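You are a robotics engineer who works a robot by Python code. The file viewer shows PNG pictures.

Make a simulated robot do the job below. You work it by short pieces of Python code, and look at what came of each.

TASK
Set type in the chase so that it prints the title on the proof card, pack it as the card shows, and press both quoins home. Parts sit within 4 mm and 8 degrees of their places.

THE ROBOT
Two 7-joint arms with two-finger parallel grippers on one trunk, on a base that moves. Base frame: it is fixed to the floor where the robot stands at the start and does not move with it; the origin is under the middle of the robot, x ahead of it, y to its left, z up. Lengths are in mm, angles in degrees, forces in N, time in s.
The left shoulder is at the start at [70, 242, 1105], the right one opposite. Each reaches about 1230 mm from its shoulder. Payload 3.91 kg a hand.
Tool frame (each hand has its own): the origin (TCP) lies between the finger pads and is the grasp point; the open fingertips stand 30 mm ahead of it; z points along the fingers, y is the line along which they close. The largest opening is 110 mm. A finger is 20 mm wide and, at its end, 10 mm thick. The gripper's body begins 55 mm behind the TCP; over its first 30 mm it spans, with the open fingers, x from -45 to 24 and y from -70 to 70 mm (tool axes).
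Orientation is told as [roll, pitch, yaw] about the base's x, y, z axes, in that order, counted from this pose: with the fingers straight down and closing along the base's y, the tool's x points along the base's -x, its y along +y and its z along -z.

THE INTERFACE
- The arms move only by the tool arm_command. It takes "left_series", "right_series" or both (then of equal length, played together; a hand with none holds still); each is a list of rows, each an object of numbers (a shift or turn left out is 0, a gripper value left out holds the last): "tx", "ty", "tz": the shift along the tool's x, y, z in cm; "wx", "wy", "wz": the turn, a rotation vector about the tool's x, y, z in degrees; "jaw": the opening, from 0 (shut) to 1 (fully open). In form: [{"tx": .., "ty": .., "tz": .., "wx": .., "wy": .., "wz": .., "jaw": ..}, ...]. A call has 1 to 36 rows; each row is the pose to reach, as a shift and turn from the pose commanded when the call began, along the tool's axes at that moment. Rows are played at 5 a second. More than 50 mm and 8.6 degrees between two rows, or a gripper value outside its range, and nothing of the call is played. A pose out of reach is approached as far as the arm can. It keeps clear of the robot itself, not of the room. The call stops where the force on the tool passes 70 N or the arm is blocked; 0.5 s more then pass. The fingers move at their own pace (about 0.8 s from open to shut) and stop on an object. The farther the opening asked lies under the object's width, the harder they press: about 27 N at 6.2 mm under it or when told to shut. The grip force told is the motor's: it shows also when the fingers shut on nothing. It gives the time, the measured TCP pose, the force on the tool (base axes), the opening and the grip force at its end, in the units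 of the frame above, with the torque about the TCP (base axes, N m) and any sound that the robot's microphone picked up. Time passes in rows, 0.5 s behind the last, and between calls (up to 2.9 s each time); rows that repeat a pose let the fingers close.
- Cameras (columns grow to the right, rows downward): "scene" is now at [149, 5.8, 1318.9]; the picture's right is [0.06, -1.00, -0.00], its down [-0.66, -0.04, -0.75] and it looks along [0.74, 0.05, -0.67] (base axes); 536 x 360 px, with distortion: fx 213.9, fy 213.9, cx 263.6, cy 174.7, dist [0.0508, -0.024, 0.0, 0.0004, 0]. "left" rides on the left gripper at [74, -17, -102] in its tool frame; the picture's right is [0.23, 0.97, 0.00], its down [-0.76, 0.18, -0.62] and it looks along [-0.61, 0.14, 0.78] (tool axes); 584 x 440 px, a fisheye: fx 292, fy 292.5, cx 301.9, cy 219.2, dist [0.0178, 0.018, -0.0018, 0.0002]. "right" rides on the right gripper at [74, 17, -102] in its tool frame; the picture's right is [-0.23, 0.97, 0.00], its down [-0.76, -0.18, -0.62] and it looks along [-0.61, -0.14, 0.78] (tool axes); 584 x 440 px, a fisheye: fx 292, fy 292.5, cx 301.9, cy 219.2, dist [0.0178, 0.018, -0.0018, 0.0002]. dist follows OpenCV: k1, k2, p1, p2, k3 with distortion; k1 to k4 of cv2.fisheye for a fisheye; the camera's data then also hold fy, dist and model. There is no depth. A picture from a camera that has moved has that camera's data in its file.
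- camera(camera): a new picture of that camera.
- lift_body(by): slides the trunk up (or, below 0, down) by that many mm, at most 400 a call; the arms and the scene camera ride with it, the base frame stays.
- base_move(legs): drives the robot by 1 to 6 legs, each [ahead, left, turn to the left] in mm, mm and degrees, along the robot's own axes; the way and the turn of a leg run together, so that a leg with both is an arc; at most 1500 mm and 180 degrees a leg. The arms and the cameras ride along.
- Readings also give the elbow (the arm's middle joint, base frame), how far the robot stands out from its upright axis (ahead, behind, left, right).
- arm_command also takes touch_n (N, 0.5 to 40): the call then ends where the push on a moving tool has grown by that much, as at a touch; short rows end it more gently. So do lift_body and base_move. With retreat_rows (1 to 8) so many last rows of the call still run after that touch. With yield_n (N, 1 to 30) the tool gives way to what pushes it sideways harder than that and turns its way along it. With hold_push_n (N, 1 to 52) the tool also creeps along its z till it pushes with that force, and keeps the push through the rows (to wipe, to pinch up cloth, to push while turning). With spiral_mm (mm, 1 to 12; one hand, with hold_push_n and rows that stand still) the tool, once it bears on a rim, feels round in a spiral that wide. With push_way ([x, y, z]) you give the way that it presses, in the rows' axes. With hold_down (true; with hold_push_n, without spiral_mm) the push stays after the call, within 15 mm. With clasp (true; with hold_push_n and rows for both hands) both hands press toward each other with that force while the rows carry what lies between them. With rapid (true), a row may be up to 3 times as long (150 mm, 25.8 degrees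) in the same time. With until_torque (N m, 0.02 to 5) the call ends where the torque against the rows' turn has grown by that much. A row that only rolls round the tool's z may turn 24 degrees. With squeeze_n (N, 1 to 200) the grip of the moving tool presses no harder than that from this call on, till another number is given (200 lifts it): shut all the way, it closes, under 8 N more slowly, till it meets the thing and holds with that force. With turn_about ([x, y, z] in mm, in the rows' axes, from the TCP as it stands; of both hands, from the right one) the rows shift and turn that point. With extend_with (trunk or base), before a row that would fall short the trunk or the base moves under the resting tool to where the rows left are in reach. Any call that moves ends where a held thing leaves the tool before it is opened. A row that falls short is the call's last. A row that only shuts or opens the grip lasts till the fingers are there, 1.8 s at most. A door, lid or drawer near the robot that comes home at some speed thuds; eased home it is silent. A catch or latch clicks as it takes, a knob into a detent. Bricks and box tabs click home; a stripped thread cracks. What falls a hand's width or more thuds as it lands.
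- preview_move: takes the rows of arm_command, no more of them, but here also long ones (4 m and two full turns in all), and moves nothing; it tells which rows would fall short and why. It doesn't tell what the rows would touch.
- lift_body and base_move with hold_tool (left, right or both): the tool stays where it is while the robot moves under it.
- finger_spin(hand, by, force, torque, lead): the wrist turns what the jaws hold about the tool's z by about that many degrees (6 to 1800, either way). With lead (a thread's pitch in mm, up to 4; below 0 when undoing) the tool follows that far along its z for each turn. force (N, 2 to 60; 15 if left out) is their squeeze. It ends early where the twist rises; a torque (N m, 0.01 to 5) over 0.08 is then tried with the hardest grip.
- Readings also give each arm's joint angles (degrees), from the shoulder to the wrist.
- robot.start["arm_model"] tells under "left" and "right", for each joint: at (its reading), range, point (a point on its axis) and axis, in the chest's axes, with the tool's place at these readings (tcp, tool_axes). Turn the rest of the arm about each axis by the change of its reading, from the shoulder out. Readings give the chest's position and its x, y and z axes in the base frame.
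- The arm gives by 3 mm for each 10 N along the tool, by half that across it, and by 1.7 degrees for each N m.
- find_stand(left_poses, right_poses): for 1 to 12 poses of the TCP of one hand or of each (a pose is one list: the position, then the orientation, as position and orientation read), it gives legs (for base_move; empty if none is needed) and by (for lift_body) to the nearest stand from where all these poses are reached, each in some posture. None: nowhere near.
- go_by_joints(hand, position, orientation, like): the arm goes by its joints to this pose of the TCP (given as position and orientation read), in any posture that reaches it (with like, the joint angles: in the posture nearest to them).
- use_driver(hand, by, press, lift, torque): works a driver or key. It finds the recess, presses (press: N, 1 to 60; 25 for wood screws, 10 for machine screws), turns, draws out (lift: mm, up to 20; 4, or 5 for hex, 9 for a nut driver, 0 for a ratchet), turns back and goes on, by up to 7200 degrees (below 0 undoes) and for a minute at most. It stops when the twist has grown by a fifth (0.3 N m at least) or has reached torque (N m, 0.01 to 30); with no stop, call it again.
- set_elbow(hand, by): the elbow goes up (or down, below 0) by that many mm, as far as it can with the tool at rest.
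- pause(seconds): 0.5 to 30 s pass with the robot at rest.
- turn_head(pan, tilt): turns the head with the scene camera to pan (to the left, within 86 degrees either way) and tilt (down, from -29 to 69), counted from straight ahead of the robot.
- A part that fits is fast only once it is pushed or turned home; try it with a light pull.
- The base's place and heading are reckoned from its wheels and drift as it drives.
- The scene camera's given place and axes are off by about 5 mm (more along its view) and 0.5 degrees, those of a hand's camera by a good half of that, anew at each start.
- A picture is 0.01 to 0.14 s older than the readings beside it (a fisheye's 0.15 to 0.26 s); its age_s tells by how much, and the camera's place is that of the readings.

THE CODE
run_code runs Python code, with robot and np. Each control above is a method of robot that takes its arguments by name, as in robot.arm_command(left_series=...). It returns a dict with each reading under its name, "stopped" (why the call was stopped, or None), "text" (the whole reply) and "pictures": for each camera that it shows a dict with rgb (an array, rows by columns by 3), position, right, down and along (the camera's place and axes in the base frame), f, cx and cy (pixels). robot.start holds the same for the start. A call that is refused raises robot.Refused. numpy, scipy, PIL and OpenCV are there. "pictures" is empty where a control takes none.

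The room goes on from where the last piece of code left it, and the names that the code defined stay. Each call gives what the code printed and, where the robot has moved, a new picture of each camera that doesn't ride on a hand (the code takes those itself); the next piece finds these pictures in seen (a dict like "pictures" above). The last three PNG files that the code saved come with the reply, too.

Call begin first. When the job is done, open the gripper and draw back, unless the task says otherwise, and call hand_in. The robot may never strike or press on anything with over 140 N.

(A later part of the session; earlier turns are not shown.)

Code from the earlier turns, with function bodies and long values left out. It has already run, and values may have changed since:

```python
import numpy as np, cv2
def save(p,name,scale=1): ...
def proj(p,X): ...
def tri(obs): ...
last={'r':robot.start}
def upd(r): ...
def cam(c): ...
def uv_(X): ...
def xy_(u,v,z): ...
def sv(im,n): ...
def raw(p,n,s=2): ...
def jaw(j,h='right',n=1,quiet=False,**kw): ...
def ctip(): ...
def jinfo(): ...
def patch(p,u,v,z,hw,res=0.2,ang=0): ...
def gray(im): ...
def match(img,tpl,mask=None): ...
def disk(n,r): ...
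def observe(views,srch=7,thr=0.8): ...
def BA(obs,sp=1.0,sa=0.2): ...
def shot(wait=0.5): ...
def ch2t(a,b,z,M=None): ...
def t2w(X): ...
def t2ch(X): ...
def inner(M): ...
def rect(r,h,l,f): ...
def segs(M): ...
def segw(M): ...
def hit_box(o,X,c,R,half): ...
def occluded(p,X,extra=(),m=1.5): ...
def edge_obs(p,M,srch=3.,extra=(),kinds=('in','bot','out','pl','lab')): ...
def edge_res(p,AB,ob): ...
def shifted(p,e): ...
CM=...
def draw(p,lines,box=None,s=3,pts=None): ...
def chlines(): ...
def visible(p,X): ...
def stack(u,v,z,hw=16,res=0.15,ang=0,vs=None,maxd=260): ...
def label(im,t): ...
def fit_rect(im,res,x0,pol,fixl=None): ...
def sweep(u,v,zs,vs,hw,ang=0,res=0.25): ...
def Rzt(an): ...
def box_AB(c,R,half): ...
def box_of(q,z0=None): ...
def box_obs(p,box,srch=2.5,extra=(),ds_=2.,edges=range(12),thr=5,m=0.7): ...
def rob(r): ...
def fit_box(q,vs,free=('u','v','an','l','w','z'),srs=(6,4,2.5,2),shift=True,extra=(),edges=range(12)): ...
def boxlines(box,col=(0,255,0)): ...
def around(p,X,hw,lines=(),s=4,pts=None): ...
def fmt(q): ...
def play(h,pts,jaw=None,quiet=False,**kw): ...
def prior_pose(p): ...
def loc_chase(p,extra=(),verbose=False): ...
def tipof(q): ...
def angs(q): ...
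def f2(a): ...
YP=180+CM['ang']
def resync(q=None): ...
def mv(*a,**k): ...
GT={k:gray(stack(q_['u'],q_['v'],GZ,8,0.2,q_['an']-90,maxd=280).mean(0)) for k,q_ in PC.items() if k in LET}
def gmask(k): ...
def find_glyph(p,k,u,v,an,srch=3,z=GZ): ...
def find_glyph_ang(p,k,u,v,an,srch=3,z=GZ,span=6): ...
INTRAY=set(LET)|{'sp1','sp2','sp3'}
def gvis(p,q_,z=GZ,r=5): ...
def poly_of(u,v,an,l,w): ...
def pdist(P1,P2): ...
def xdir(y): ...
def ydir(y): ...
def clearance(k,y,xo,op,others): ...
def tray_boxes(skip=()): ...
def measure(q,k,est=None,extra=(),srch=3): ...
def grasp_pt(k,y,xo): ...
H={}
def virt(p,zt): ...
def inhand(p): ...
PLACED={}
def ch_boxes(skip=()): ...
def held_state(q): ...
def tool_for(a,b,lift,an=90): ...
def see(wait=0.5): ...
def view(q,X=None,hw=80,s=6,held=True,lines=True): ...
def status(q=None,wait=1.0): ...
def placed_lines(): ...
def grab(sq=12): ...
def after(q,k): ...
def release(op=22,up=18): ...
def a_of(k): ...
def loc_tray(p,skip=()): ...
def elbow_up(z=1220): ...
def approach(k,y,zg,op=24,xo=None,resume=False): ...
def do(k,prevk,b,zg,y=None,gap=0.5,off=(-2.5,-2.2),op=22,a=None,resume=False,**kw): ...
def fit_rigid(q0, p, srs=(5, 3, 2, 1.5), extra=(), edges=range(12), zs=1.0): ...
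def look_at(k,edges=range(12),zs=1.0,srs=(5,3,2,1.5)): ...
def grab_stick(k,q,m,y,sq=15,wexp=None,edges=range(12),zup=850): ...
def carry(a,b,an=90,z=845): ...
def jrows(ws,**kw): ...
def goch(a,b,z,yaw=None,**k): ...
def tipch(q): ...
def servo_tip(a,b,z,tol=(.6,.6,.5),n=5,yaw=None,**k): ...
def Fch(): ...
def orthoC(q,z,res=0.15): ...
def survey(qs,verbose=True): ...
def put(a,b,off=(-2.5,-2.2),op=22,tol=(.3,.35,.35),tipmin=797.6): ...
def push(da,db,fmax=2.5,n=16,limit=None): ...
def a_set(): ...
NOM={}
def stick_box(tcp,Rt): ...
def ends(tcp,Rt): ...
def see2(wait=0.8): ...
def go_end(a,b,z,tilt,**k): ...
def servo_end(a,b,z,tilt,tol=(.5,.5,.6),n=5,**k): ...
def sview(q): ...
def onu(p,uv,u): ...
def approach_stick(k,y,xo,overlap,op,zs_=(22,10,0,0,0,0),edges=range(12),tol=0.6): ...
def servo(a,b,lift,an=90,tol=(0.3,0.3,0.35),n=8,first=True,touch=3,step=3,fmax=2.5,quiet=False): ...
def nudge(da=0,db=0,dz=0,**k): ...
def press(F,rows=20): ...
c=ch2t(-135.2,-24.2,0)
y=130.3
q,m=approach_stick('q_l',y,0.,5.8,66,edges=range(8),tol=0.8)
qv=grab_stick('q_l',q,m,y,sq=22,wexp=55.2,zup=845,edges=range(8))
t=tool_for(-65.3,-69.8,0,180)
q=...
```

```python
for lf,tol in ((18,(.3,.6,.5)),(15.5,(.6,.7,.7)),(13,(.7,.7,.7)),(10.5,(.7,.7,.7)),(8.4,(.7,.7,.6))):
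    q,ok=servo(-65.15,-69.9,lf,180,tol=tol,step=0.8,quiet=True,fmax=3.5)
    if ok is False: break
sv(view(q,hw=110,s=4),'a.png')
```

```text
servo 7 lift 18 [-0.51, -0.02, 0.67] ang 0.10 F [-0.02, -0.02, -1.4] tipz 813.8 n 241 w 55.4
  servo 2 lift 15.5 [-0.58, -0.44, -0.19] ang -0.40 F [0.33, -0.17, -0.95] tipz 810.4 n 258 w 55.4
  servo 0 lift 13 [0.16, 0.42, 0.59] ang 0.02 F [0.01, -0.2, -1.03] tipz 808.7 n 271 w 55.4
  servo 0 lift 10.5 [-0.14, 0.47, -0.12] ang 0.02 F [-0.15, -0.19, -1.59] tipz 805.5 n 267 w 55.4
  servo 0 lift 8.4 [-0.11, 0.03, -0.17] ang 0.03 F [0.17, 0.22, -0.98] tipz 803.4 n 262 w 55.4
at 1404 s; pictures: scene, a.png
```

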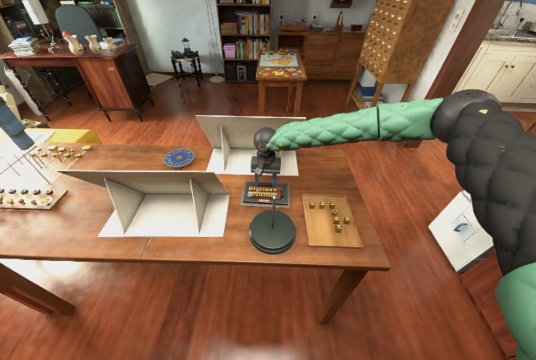

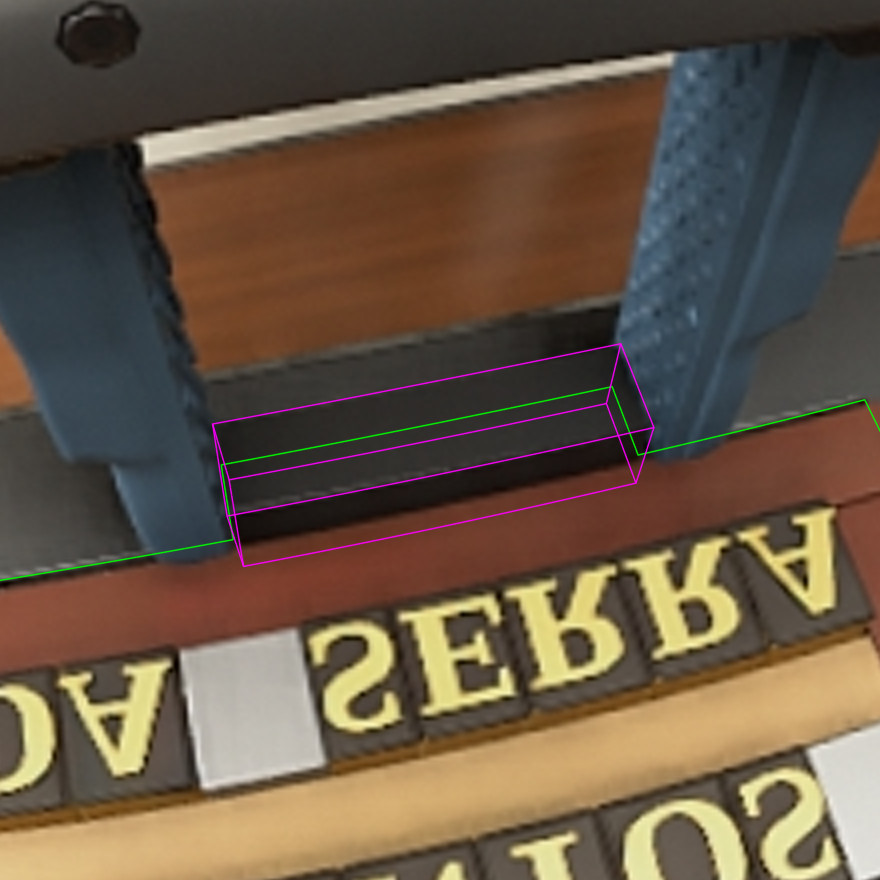

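```python
h=held_state(q);r=jaw(61/110,n=2);H['ih']=None;print(r['text'].split('head pan')[1])
PLACED['q_l']=dict(h,z=803,z0=787.5)
see();mv(z=822,step=3,quiet=True);jaw(0,n=2,squeeze_n=30,quiet=True)
q=servo_tip(-65.2,-69.9,812,yaw=YP+90,step=3,touch_n=3)
r=mv(z=803,step=0.6,touch_n=2,quiet=True);q=status();print(r['text'].split('head pan')[1])
for F in (8,16,26): q=press(F)
sv(view(q,hw=110,s=4),'a.png')
resync(q);r=mv(z=ctip()[2]+24,step=3);q=status()
```

```text
right t 1405.2 pos [952.6, -41.3, 833.6] ori [0.0, 0.5, -132.4] F [-0.3, 0.0, 0.0] w 61.4 ff 0.0 stop None
, tilt: [0.0, 42.0]
stops so far: 1, the hardest at 90 N
  tip at [-65.61, -69.94, 812.03] F [0.37, -0.03, 0.26]
r t1418 tip [391.1 285.3 806.8] yaw-133.1 err [-1.2  0.   0. ] [ 0.1  0.4 -0.5] F [0.2, 0.0, 1.6] w 0.1 ff 21.2 STOP stopped in row 12 (right hand): the force on the tool changed by as much as was asked; the
  ! heard: snap
tip [-65.65, -69.98, 807.2] F [0.87, -1.11, 1.81]
, tilt: [0.0, 42.0]
heard: snap
stops so far: 1, the hardest at 90 N
stopped in row 12 (right hand): the force on the tool changed by as much as was asked; the commanded pose now lies on the row's line, as far along as the tool got
8 N: None [0.08, 0.32, 7.69] [0.0, 0.9, 8.3] | ['stops so far: 1, the hardest at 90 N']
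   tip [-65.61, -69.95, 807.25] F [0.0, 0.9, 8.3]
16 N: None [-0.17, 2.75, 15.68] [0.5, 2.8, 15.5] | ['stops so far: 1, the hardest at 90 N']
   tip [-65.62, -70.06, 807.18] F [0.5, 2.8, 15.5]
26 N: None [-0.28, 5.68, 25.56] [-0.1, 6.6, 25.6] | ['stops so far: 1, the hardest at 90 N']
   tip [-65.51, -70.08, 807.11] F [-0.1, 6.6, 25.6]
r t1433 tip [392.2 286.4 820.4] yaw-133.0 err [ -0.2   1.1 -10.7] [ 0.3  0.2 -0. ] F [-0.3, -0.1, 0.3] w 0.1 ff 21.3 
RESYNC [ -0.2   1.1 -10.7] [0.28, 0.15, -0.04] [90.6, 24.7, -110.1, 95.5, -91.9, 70.2, -104.7]
tip [-66.23, -69.55, 819.97] F [0.1, 0.02, -0.06]
at 1434 s; pictures: scene, a.png
```

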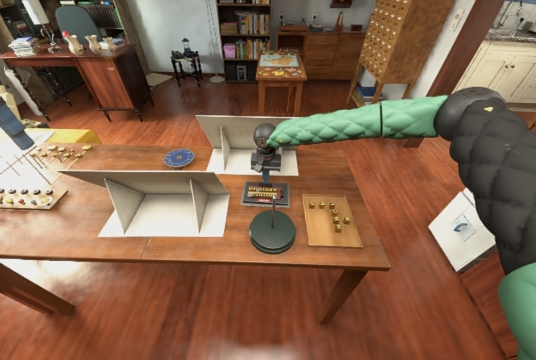

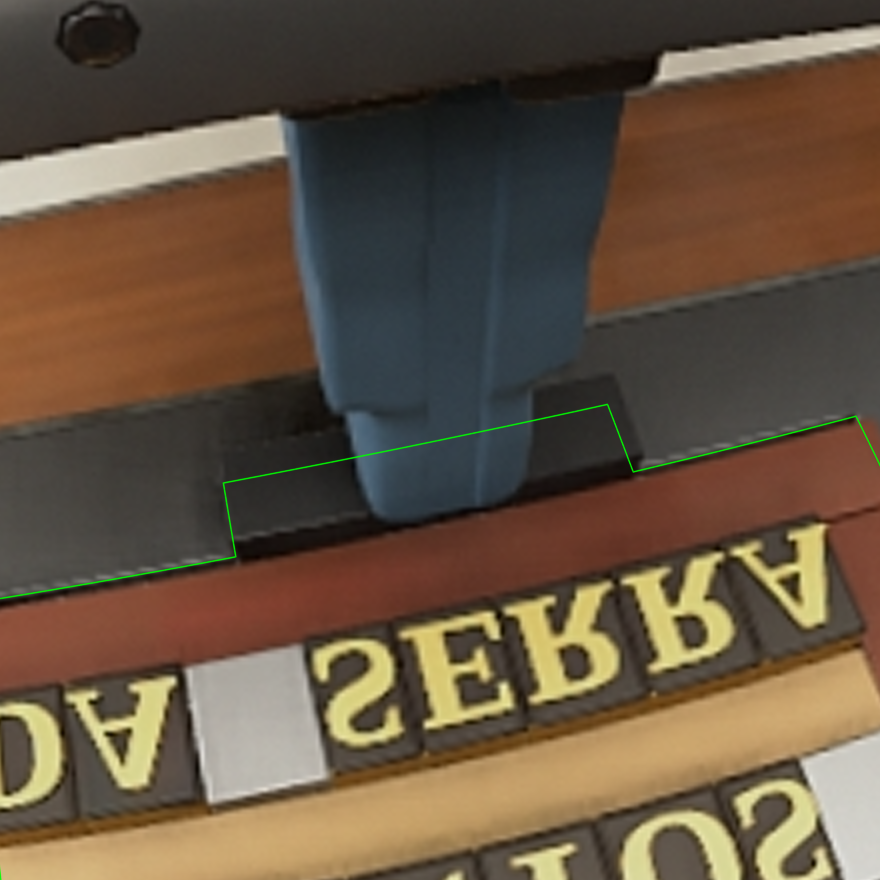

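```python
mv(z=850,step=10,jaw=1.0,quiet=True)
FV=[]
for (a,b,z,y) in [(-65,-45,850,268),(-65,-33,850,225),(-75,-33,850,178),(-70,-25,850,135),(-70,-15,850,90)]:
    goch(a,b,z,y);FV.append(see())
for k,(a,b) in NOM.items():
    if k not in GT: continue
    m=PLACED[k];ob=[];an=[]
    for q in FV:
        if not gvis(q,m,805.15,6): continue
        u,v,aa,s=find_glyph_ang(q,k,m['u'],m['v'],90+CM['ang'],3,805.15)
        if s>0.8: ob.append((q,proj(q,xy_(u,v,805.15))[0]));an.append(aa-90-CM['ang'])
    X,e=tri(ob);c=t2ch(uv_(X));print(k,'off',f2(c[:2]-[a,b]),'z %.1f'%c[2],'ang %.1f'%np.median(an),len(ob))
c=ch2t(-65.3,-69.9,0);PLACED['q_l'].update(u=c[0],v=c[1],an=CM['ang'])
for k in ('reg','side','foot','q_s','q_l','sp1','sp2','sp3'):
    if k.startswith('sp'): PLACED[k].update(z=801.15,z0=783)
    m,_=fit_box(PLACED[k],FV,free=('u','v','an','z'),srs=(2.5,1.5),shift=False,extra=ch_boxes((k,)),edges=range(4));print(k,f2(t2ch([m['u'],m['v'],m['z']])),'ang %.1f'%(m['an']-CM['ang']),m['n'])
im=np.median([orthoC(q,805.15,0.14) for q in FV[1:]],0).astype(np.uint8);sv(im[:,::-1].copy(),'b.png')
sv(orthoC(FV[4],799,0.14),'a.png')
mv(z=880,quiet=True);mv(230,340,880,150,quiet=True);mv(150,430,880,150,quiet=True)
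q=loc_tray(shot());print(sorted(INTRAY),q['n'],q['res'],q['off'],f2(q['e']));raw(q,'c.png')
```

```text
C off [0.17, 0.03] z 805.4 ang 0.3 5
A3 off [0.32, 0.08] z 805.4 ang 0.1 5
N off [0.21, -0.11] z 805.3 ang 0.0 5
T off [0.36, 0.03] z 805.3 ang 0.1 5
O off [0.33, -0.21] z 805.3 ang 0.2 5
S2 off [0.29, -0.1] z 805.1 ang -0.5 3
D off [0.14, 0.09] z 805.5 ang 0.1 5
A1 off [0.18, -0.07] z 805.5 ang -0.1 5
S1 off [0.46, 0.01] z 805.3 ang 0.1 5
E off [0.41, 0.01] z 805.4 ang -0.1 5
R2 off [0.28, -0.1] z 805.4 ang 0.1 5
R1 off [0.47, -0.07] z 805.4 ang -0.0 5
A2 off [0.45, -0.27] z 805.4 ang -0.0 5
reg [-56.76, -24.89, 799.23] ang 0.2 137
side [-120.13, -24.21, 798.36] ang 90.3 126
foot [-65.5, -54.77, 798.14] ang 0.4 304
q_s [-135.01, -24.48, 802.81] ang 89.6 177
q_l [-64.77, -69.23, 803.71] ang 0.2 195
sp1 [-36.03, -39.27, 800.73] ang 91.1 53
sp2 [-7.47, -8.67, 800.89] ang 90.6 99
sp3 [-105.1, -8.77, 801.07] ang 90.6 97
['B', 'F', 'G', 'H', 'M', 'P', 'U'] 7 0.04121672413355172 {} [-0.22, -1.42, -0.17, -0.02, 0.0, 0.03]
at 1450 s; pictures: scene, b.png, a.png, c.png
```

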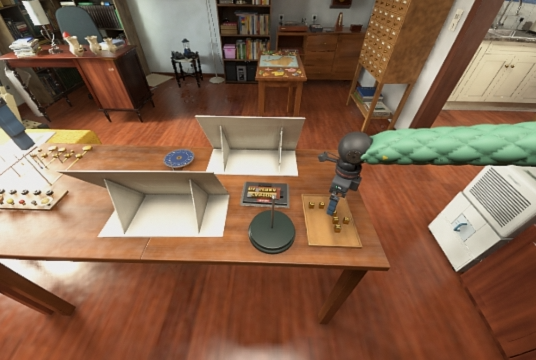

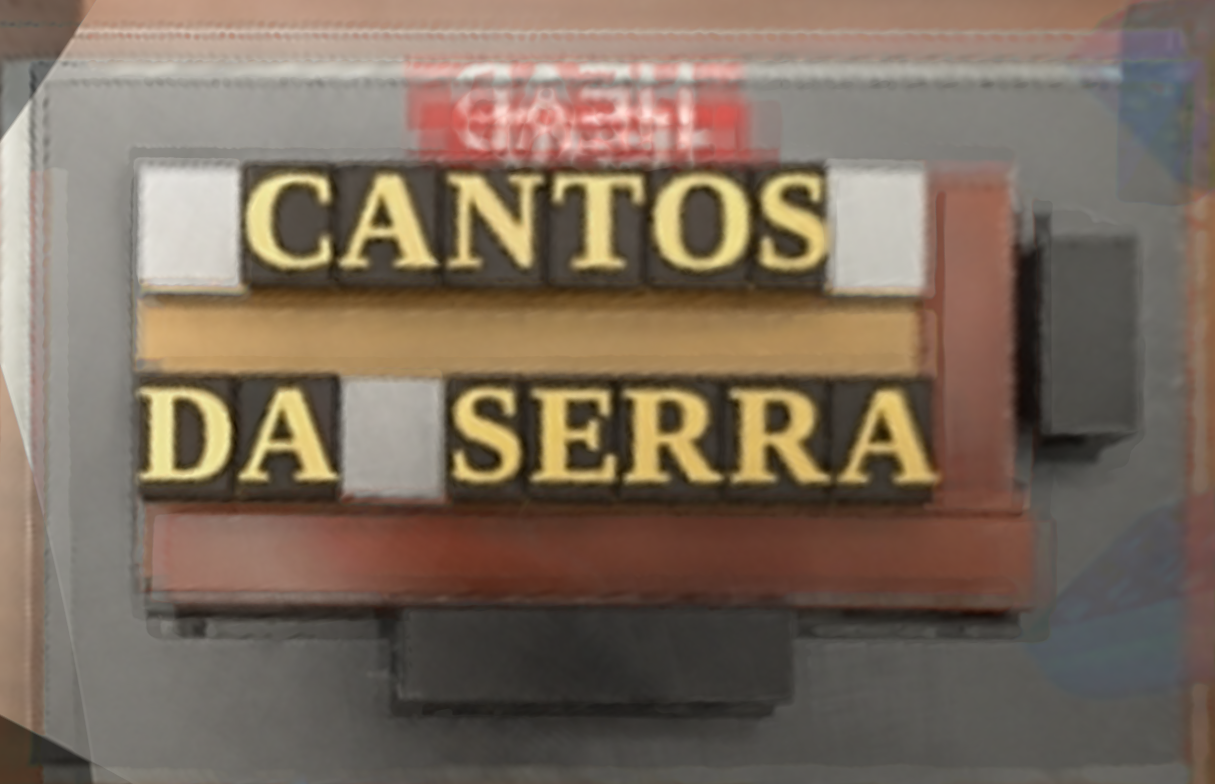

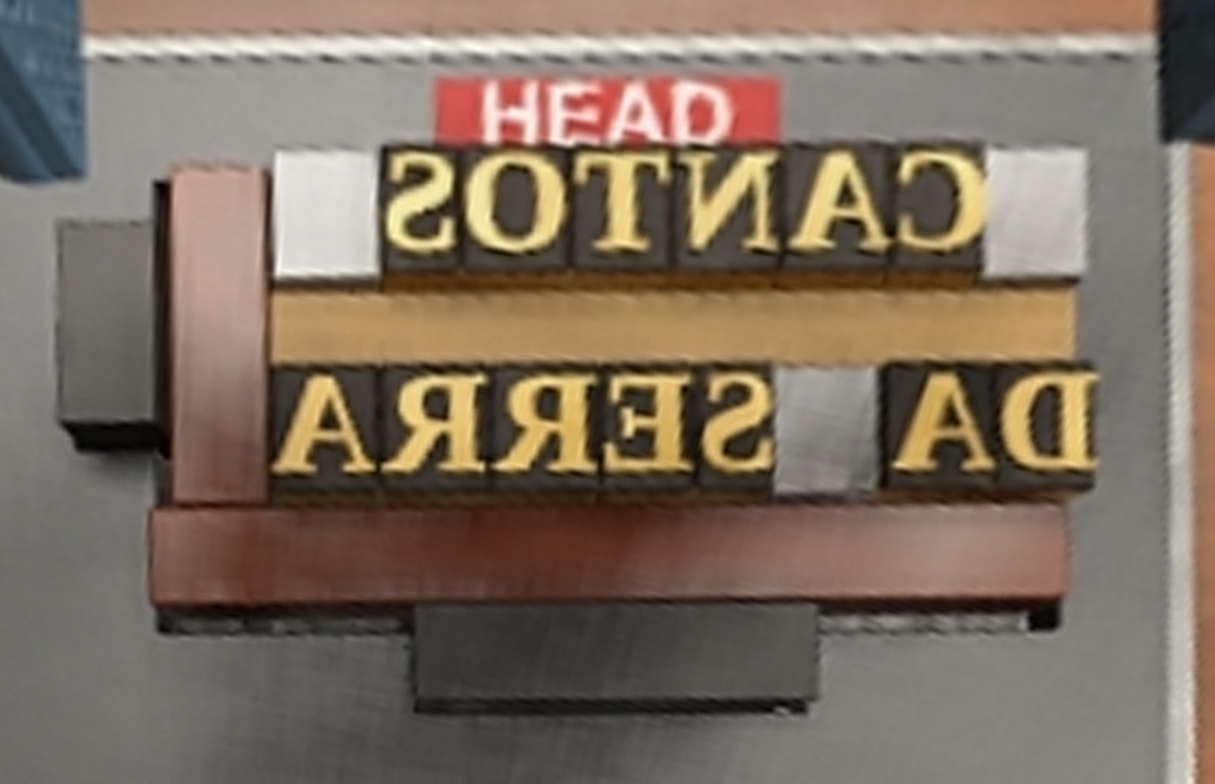

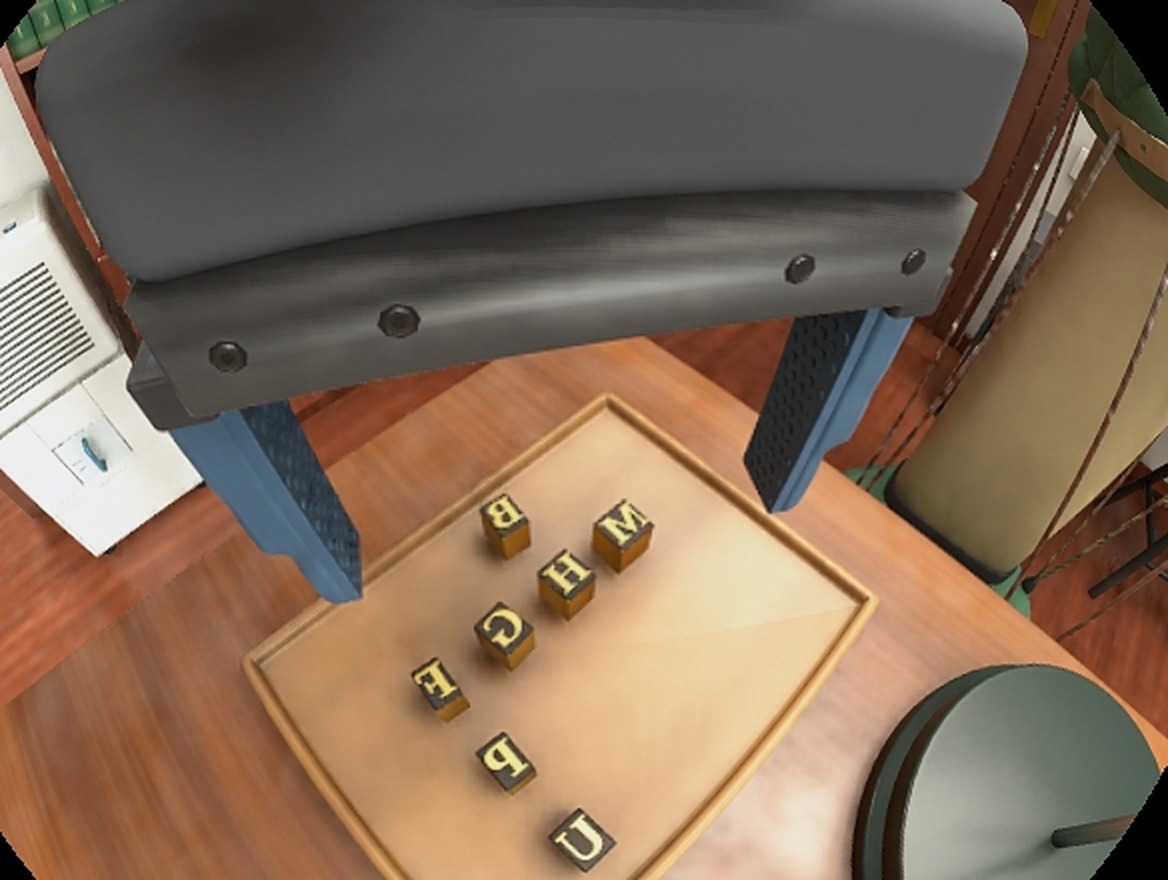

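```python
mv(z=1080,step=25,quiet=True);r=mv(40,450,1120,180,step=25)
print(r['left_grip_width'],r['right_grip_width'],uv_(r['left_position']))
p=cam('scene');save(p,'a.png',2.5)
```

```text
r t1454 tip [  38.3  451.4 1120.6] yaw139.5 err [-1.7  1.5  0.6] [-0.2  0.1  0.2] F [-0.7, -0.2, -1.1] w 109.9 ff 0.0 
110.1 109.9 [ 849.4  620.4 1248.9]
at 1454 s; pictures: scene, a.png
```

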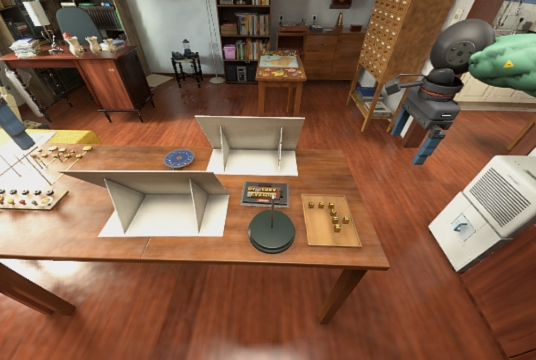

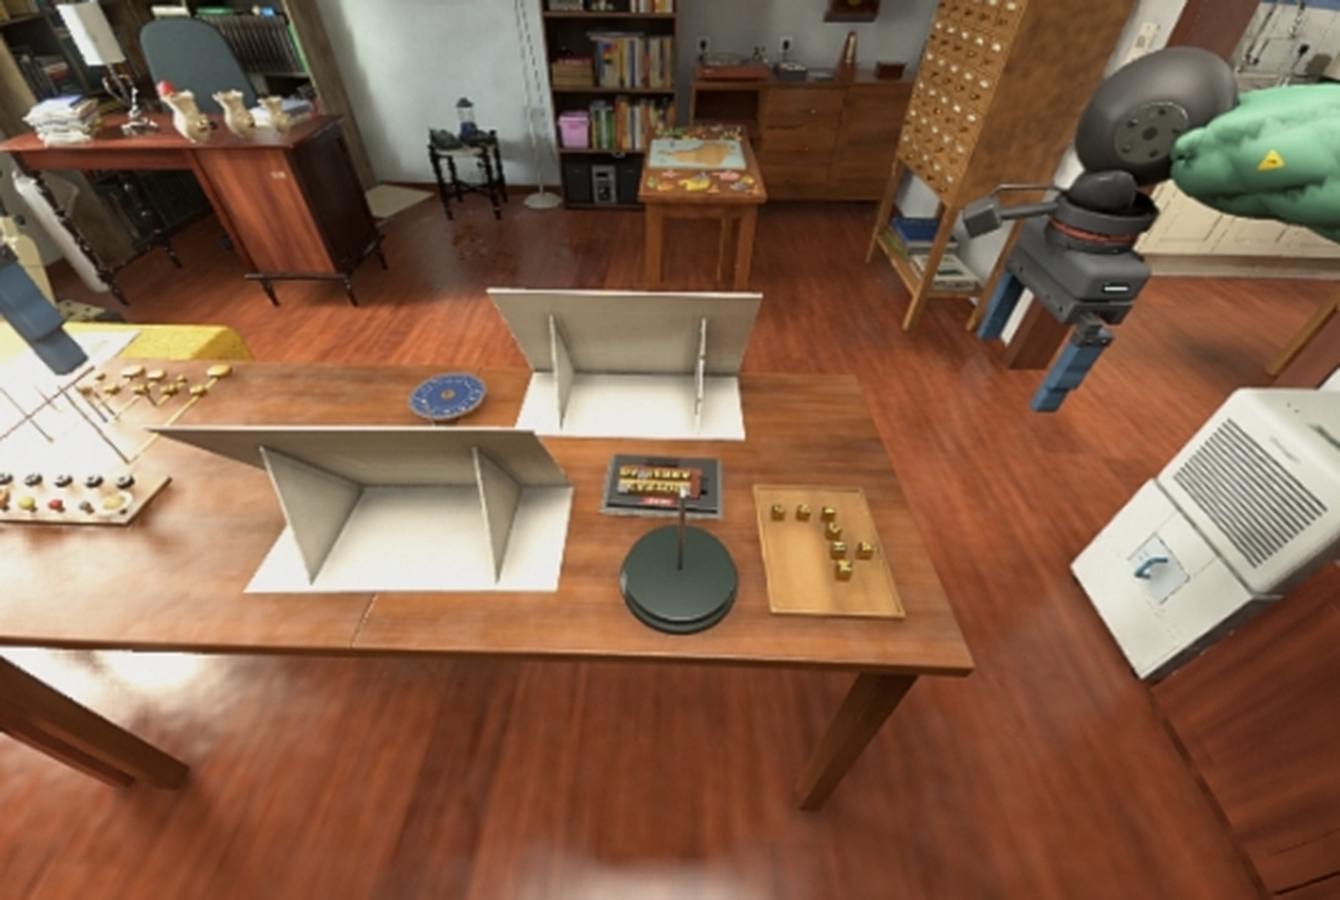

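Request:
hand_in()

```text
Handed in.
```

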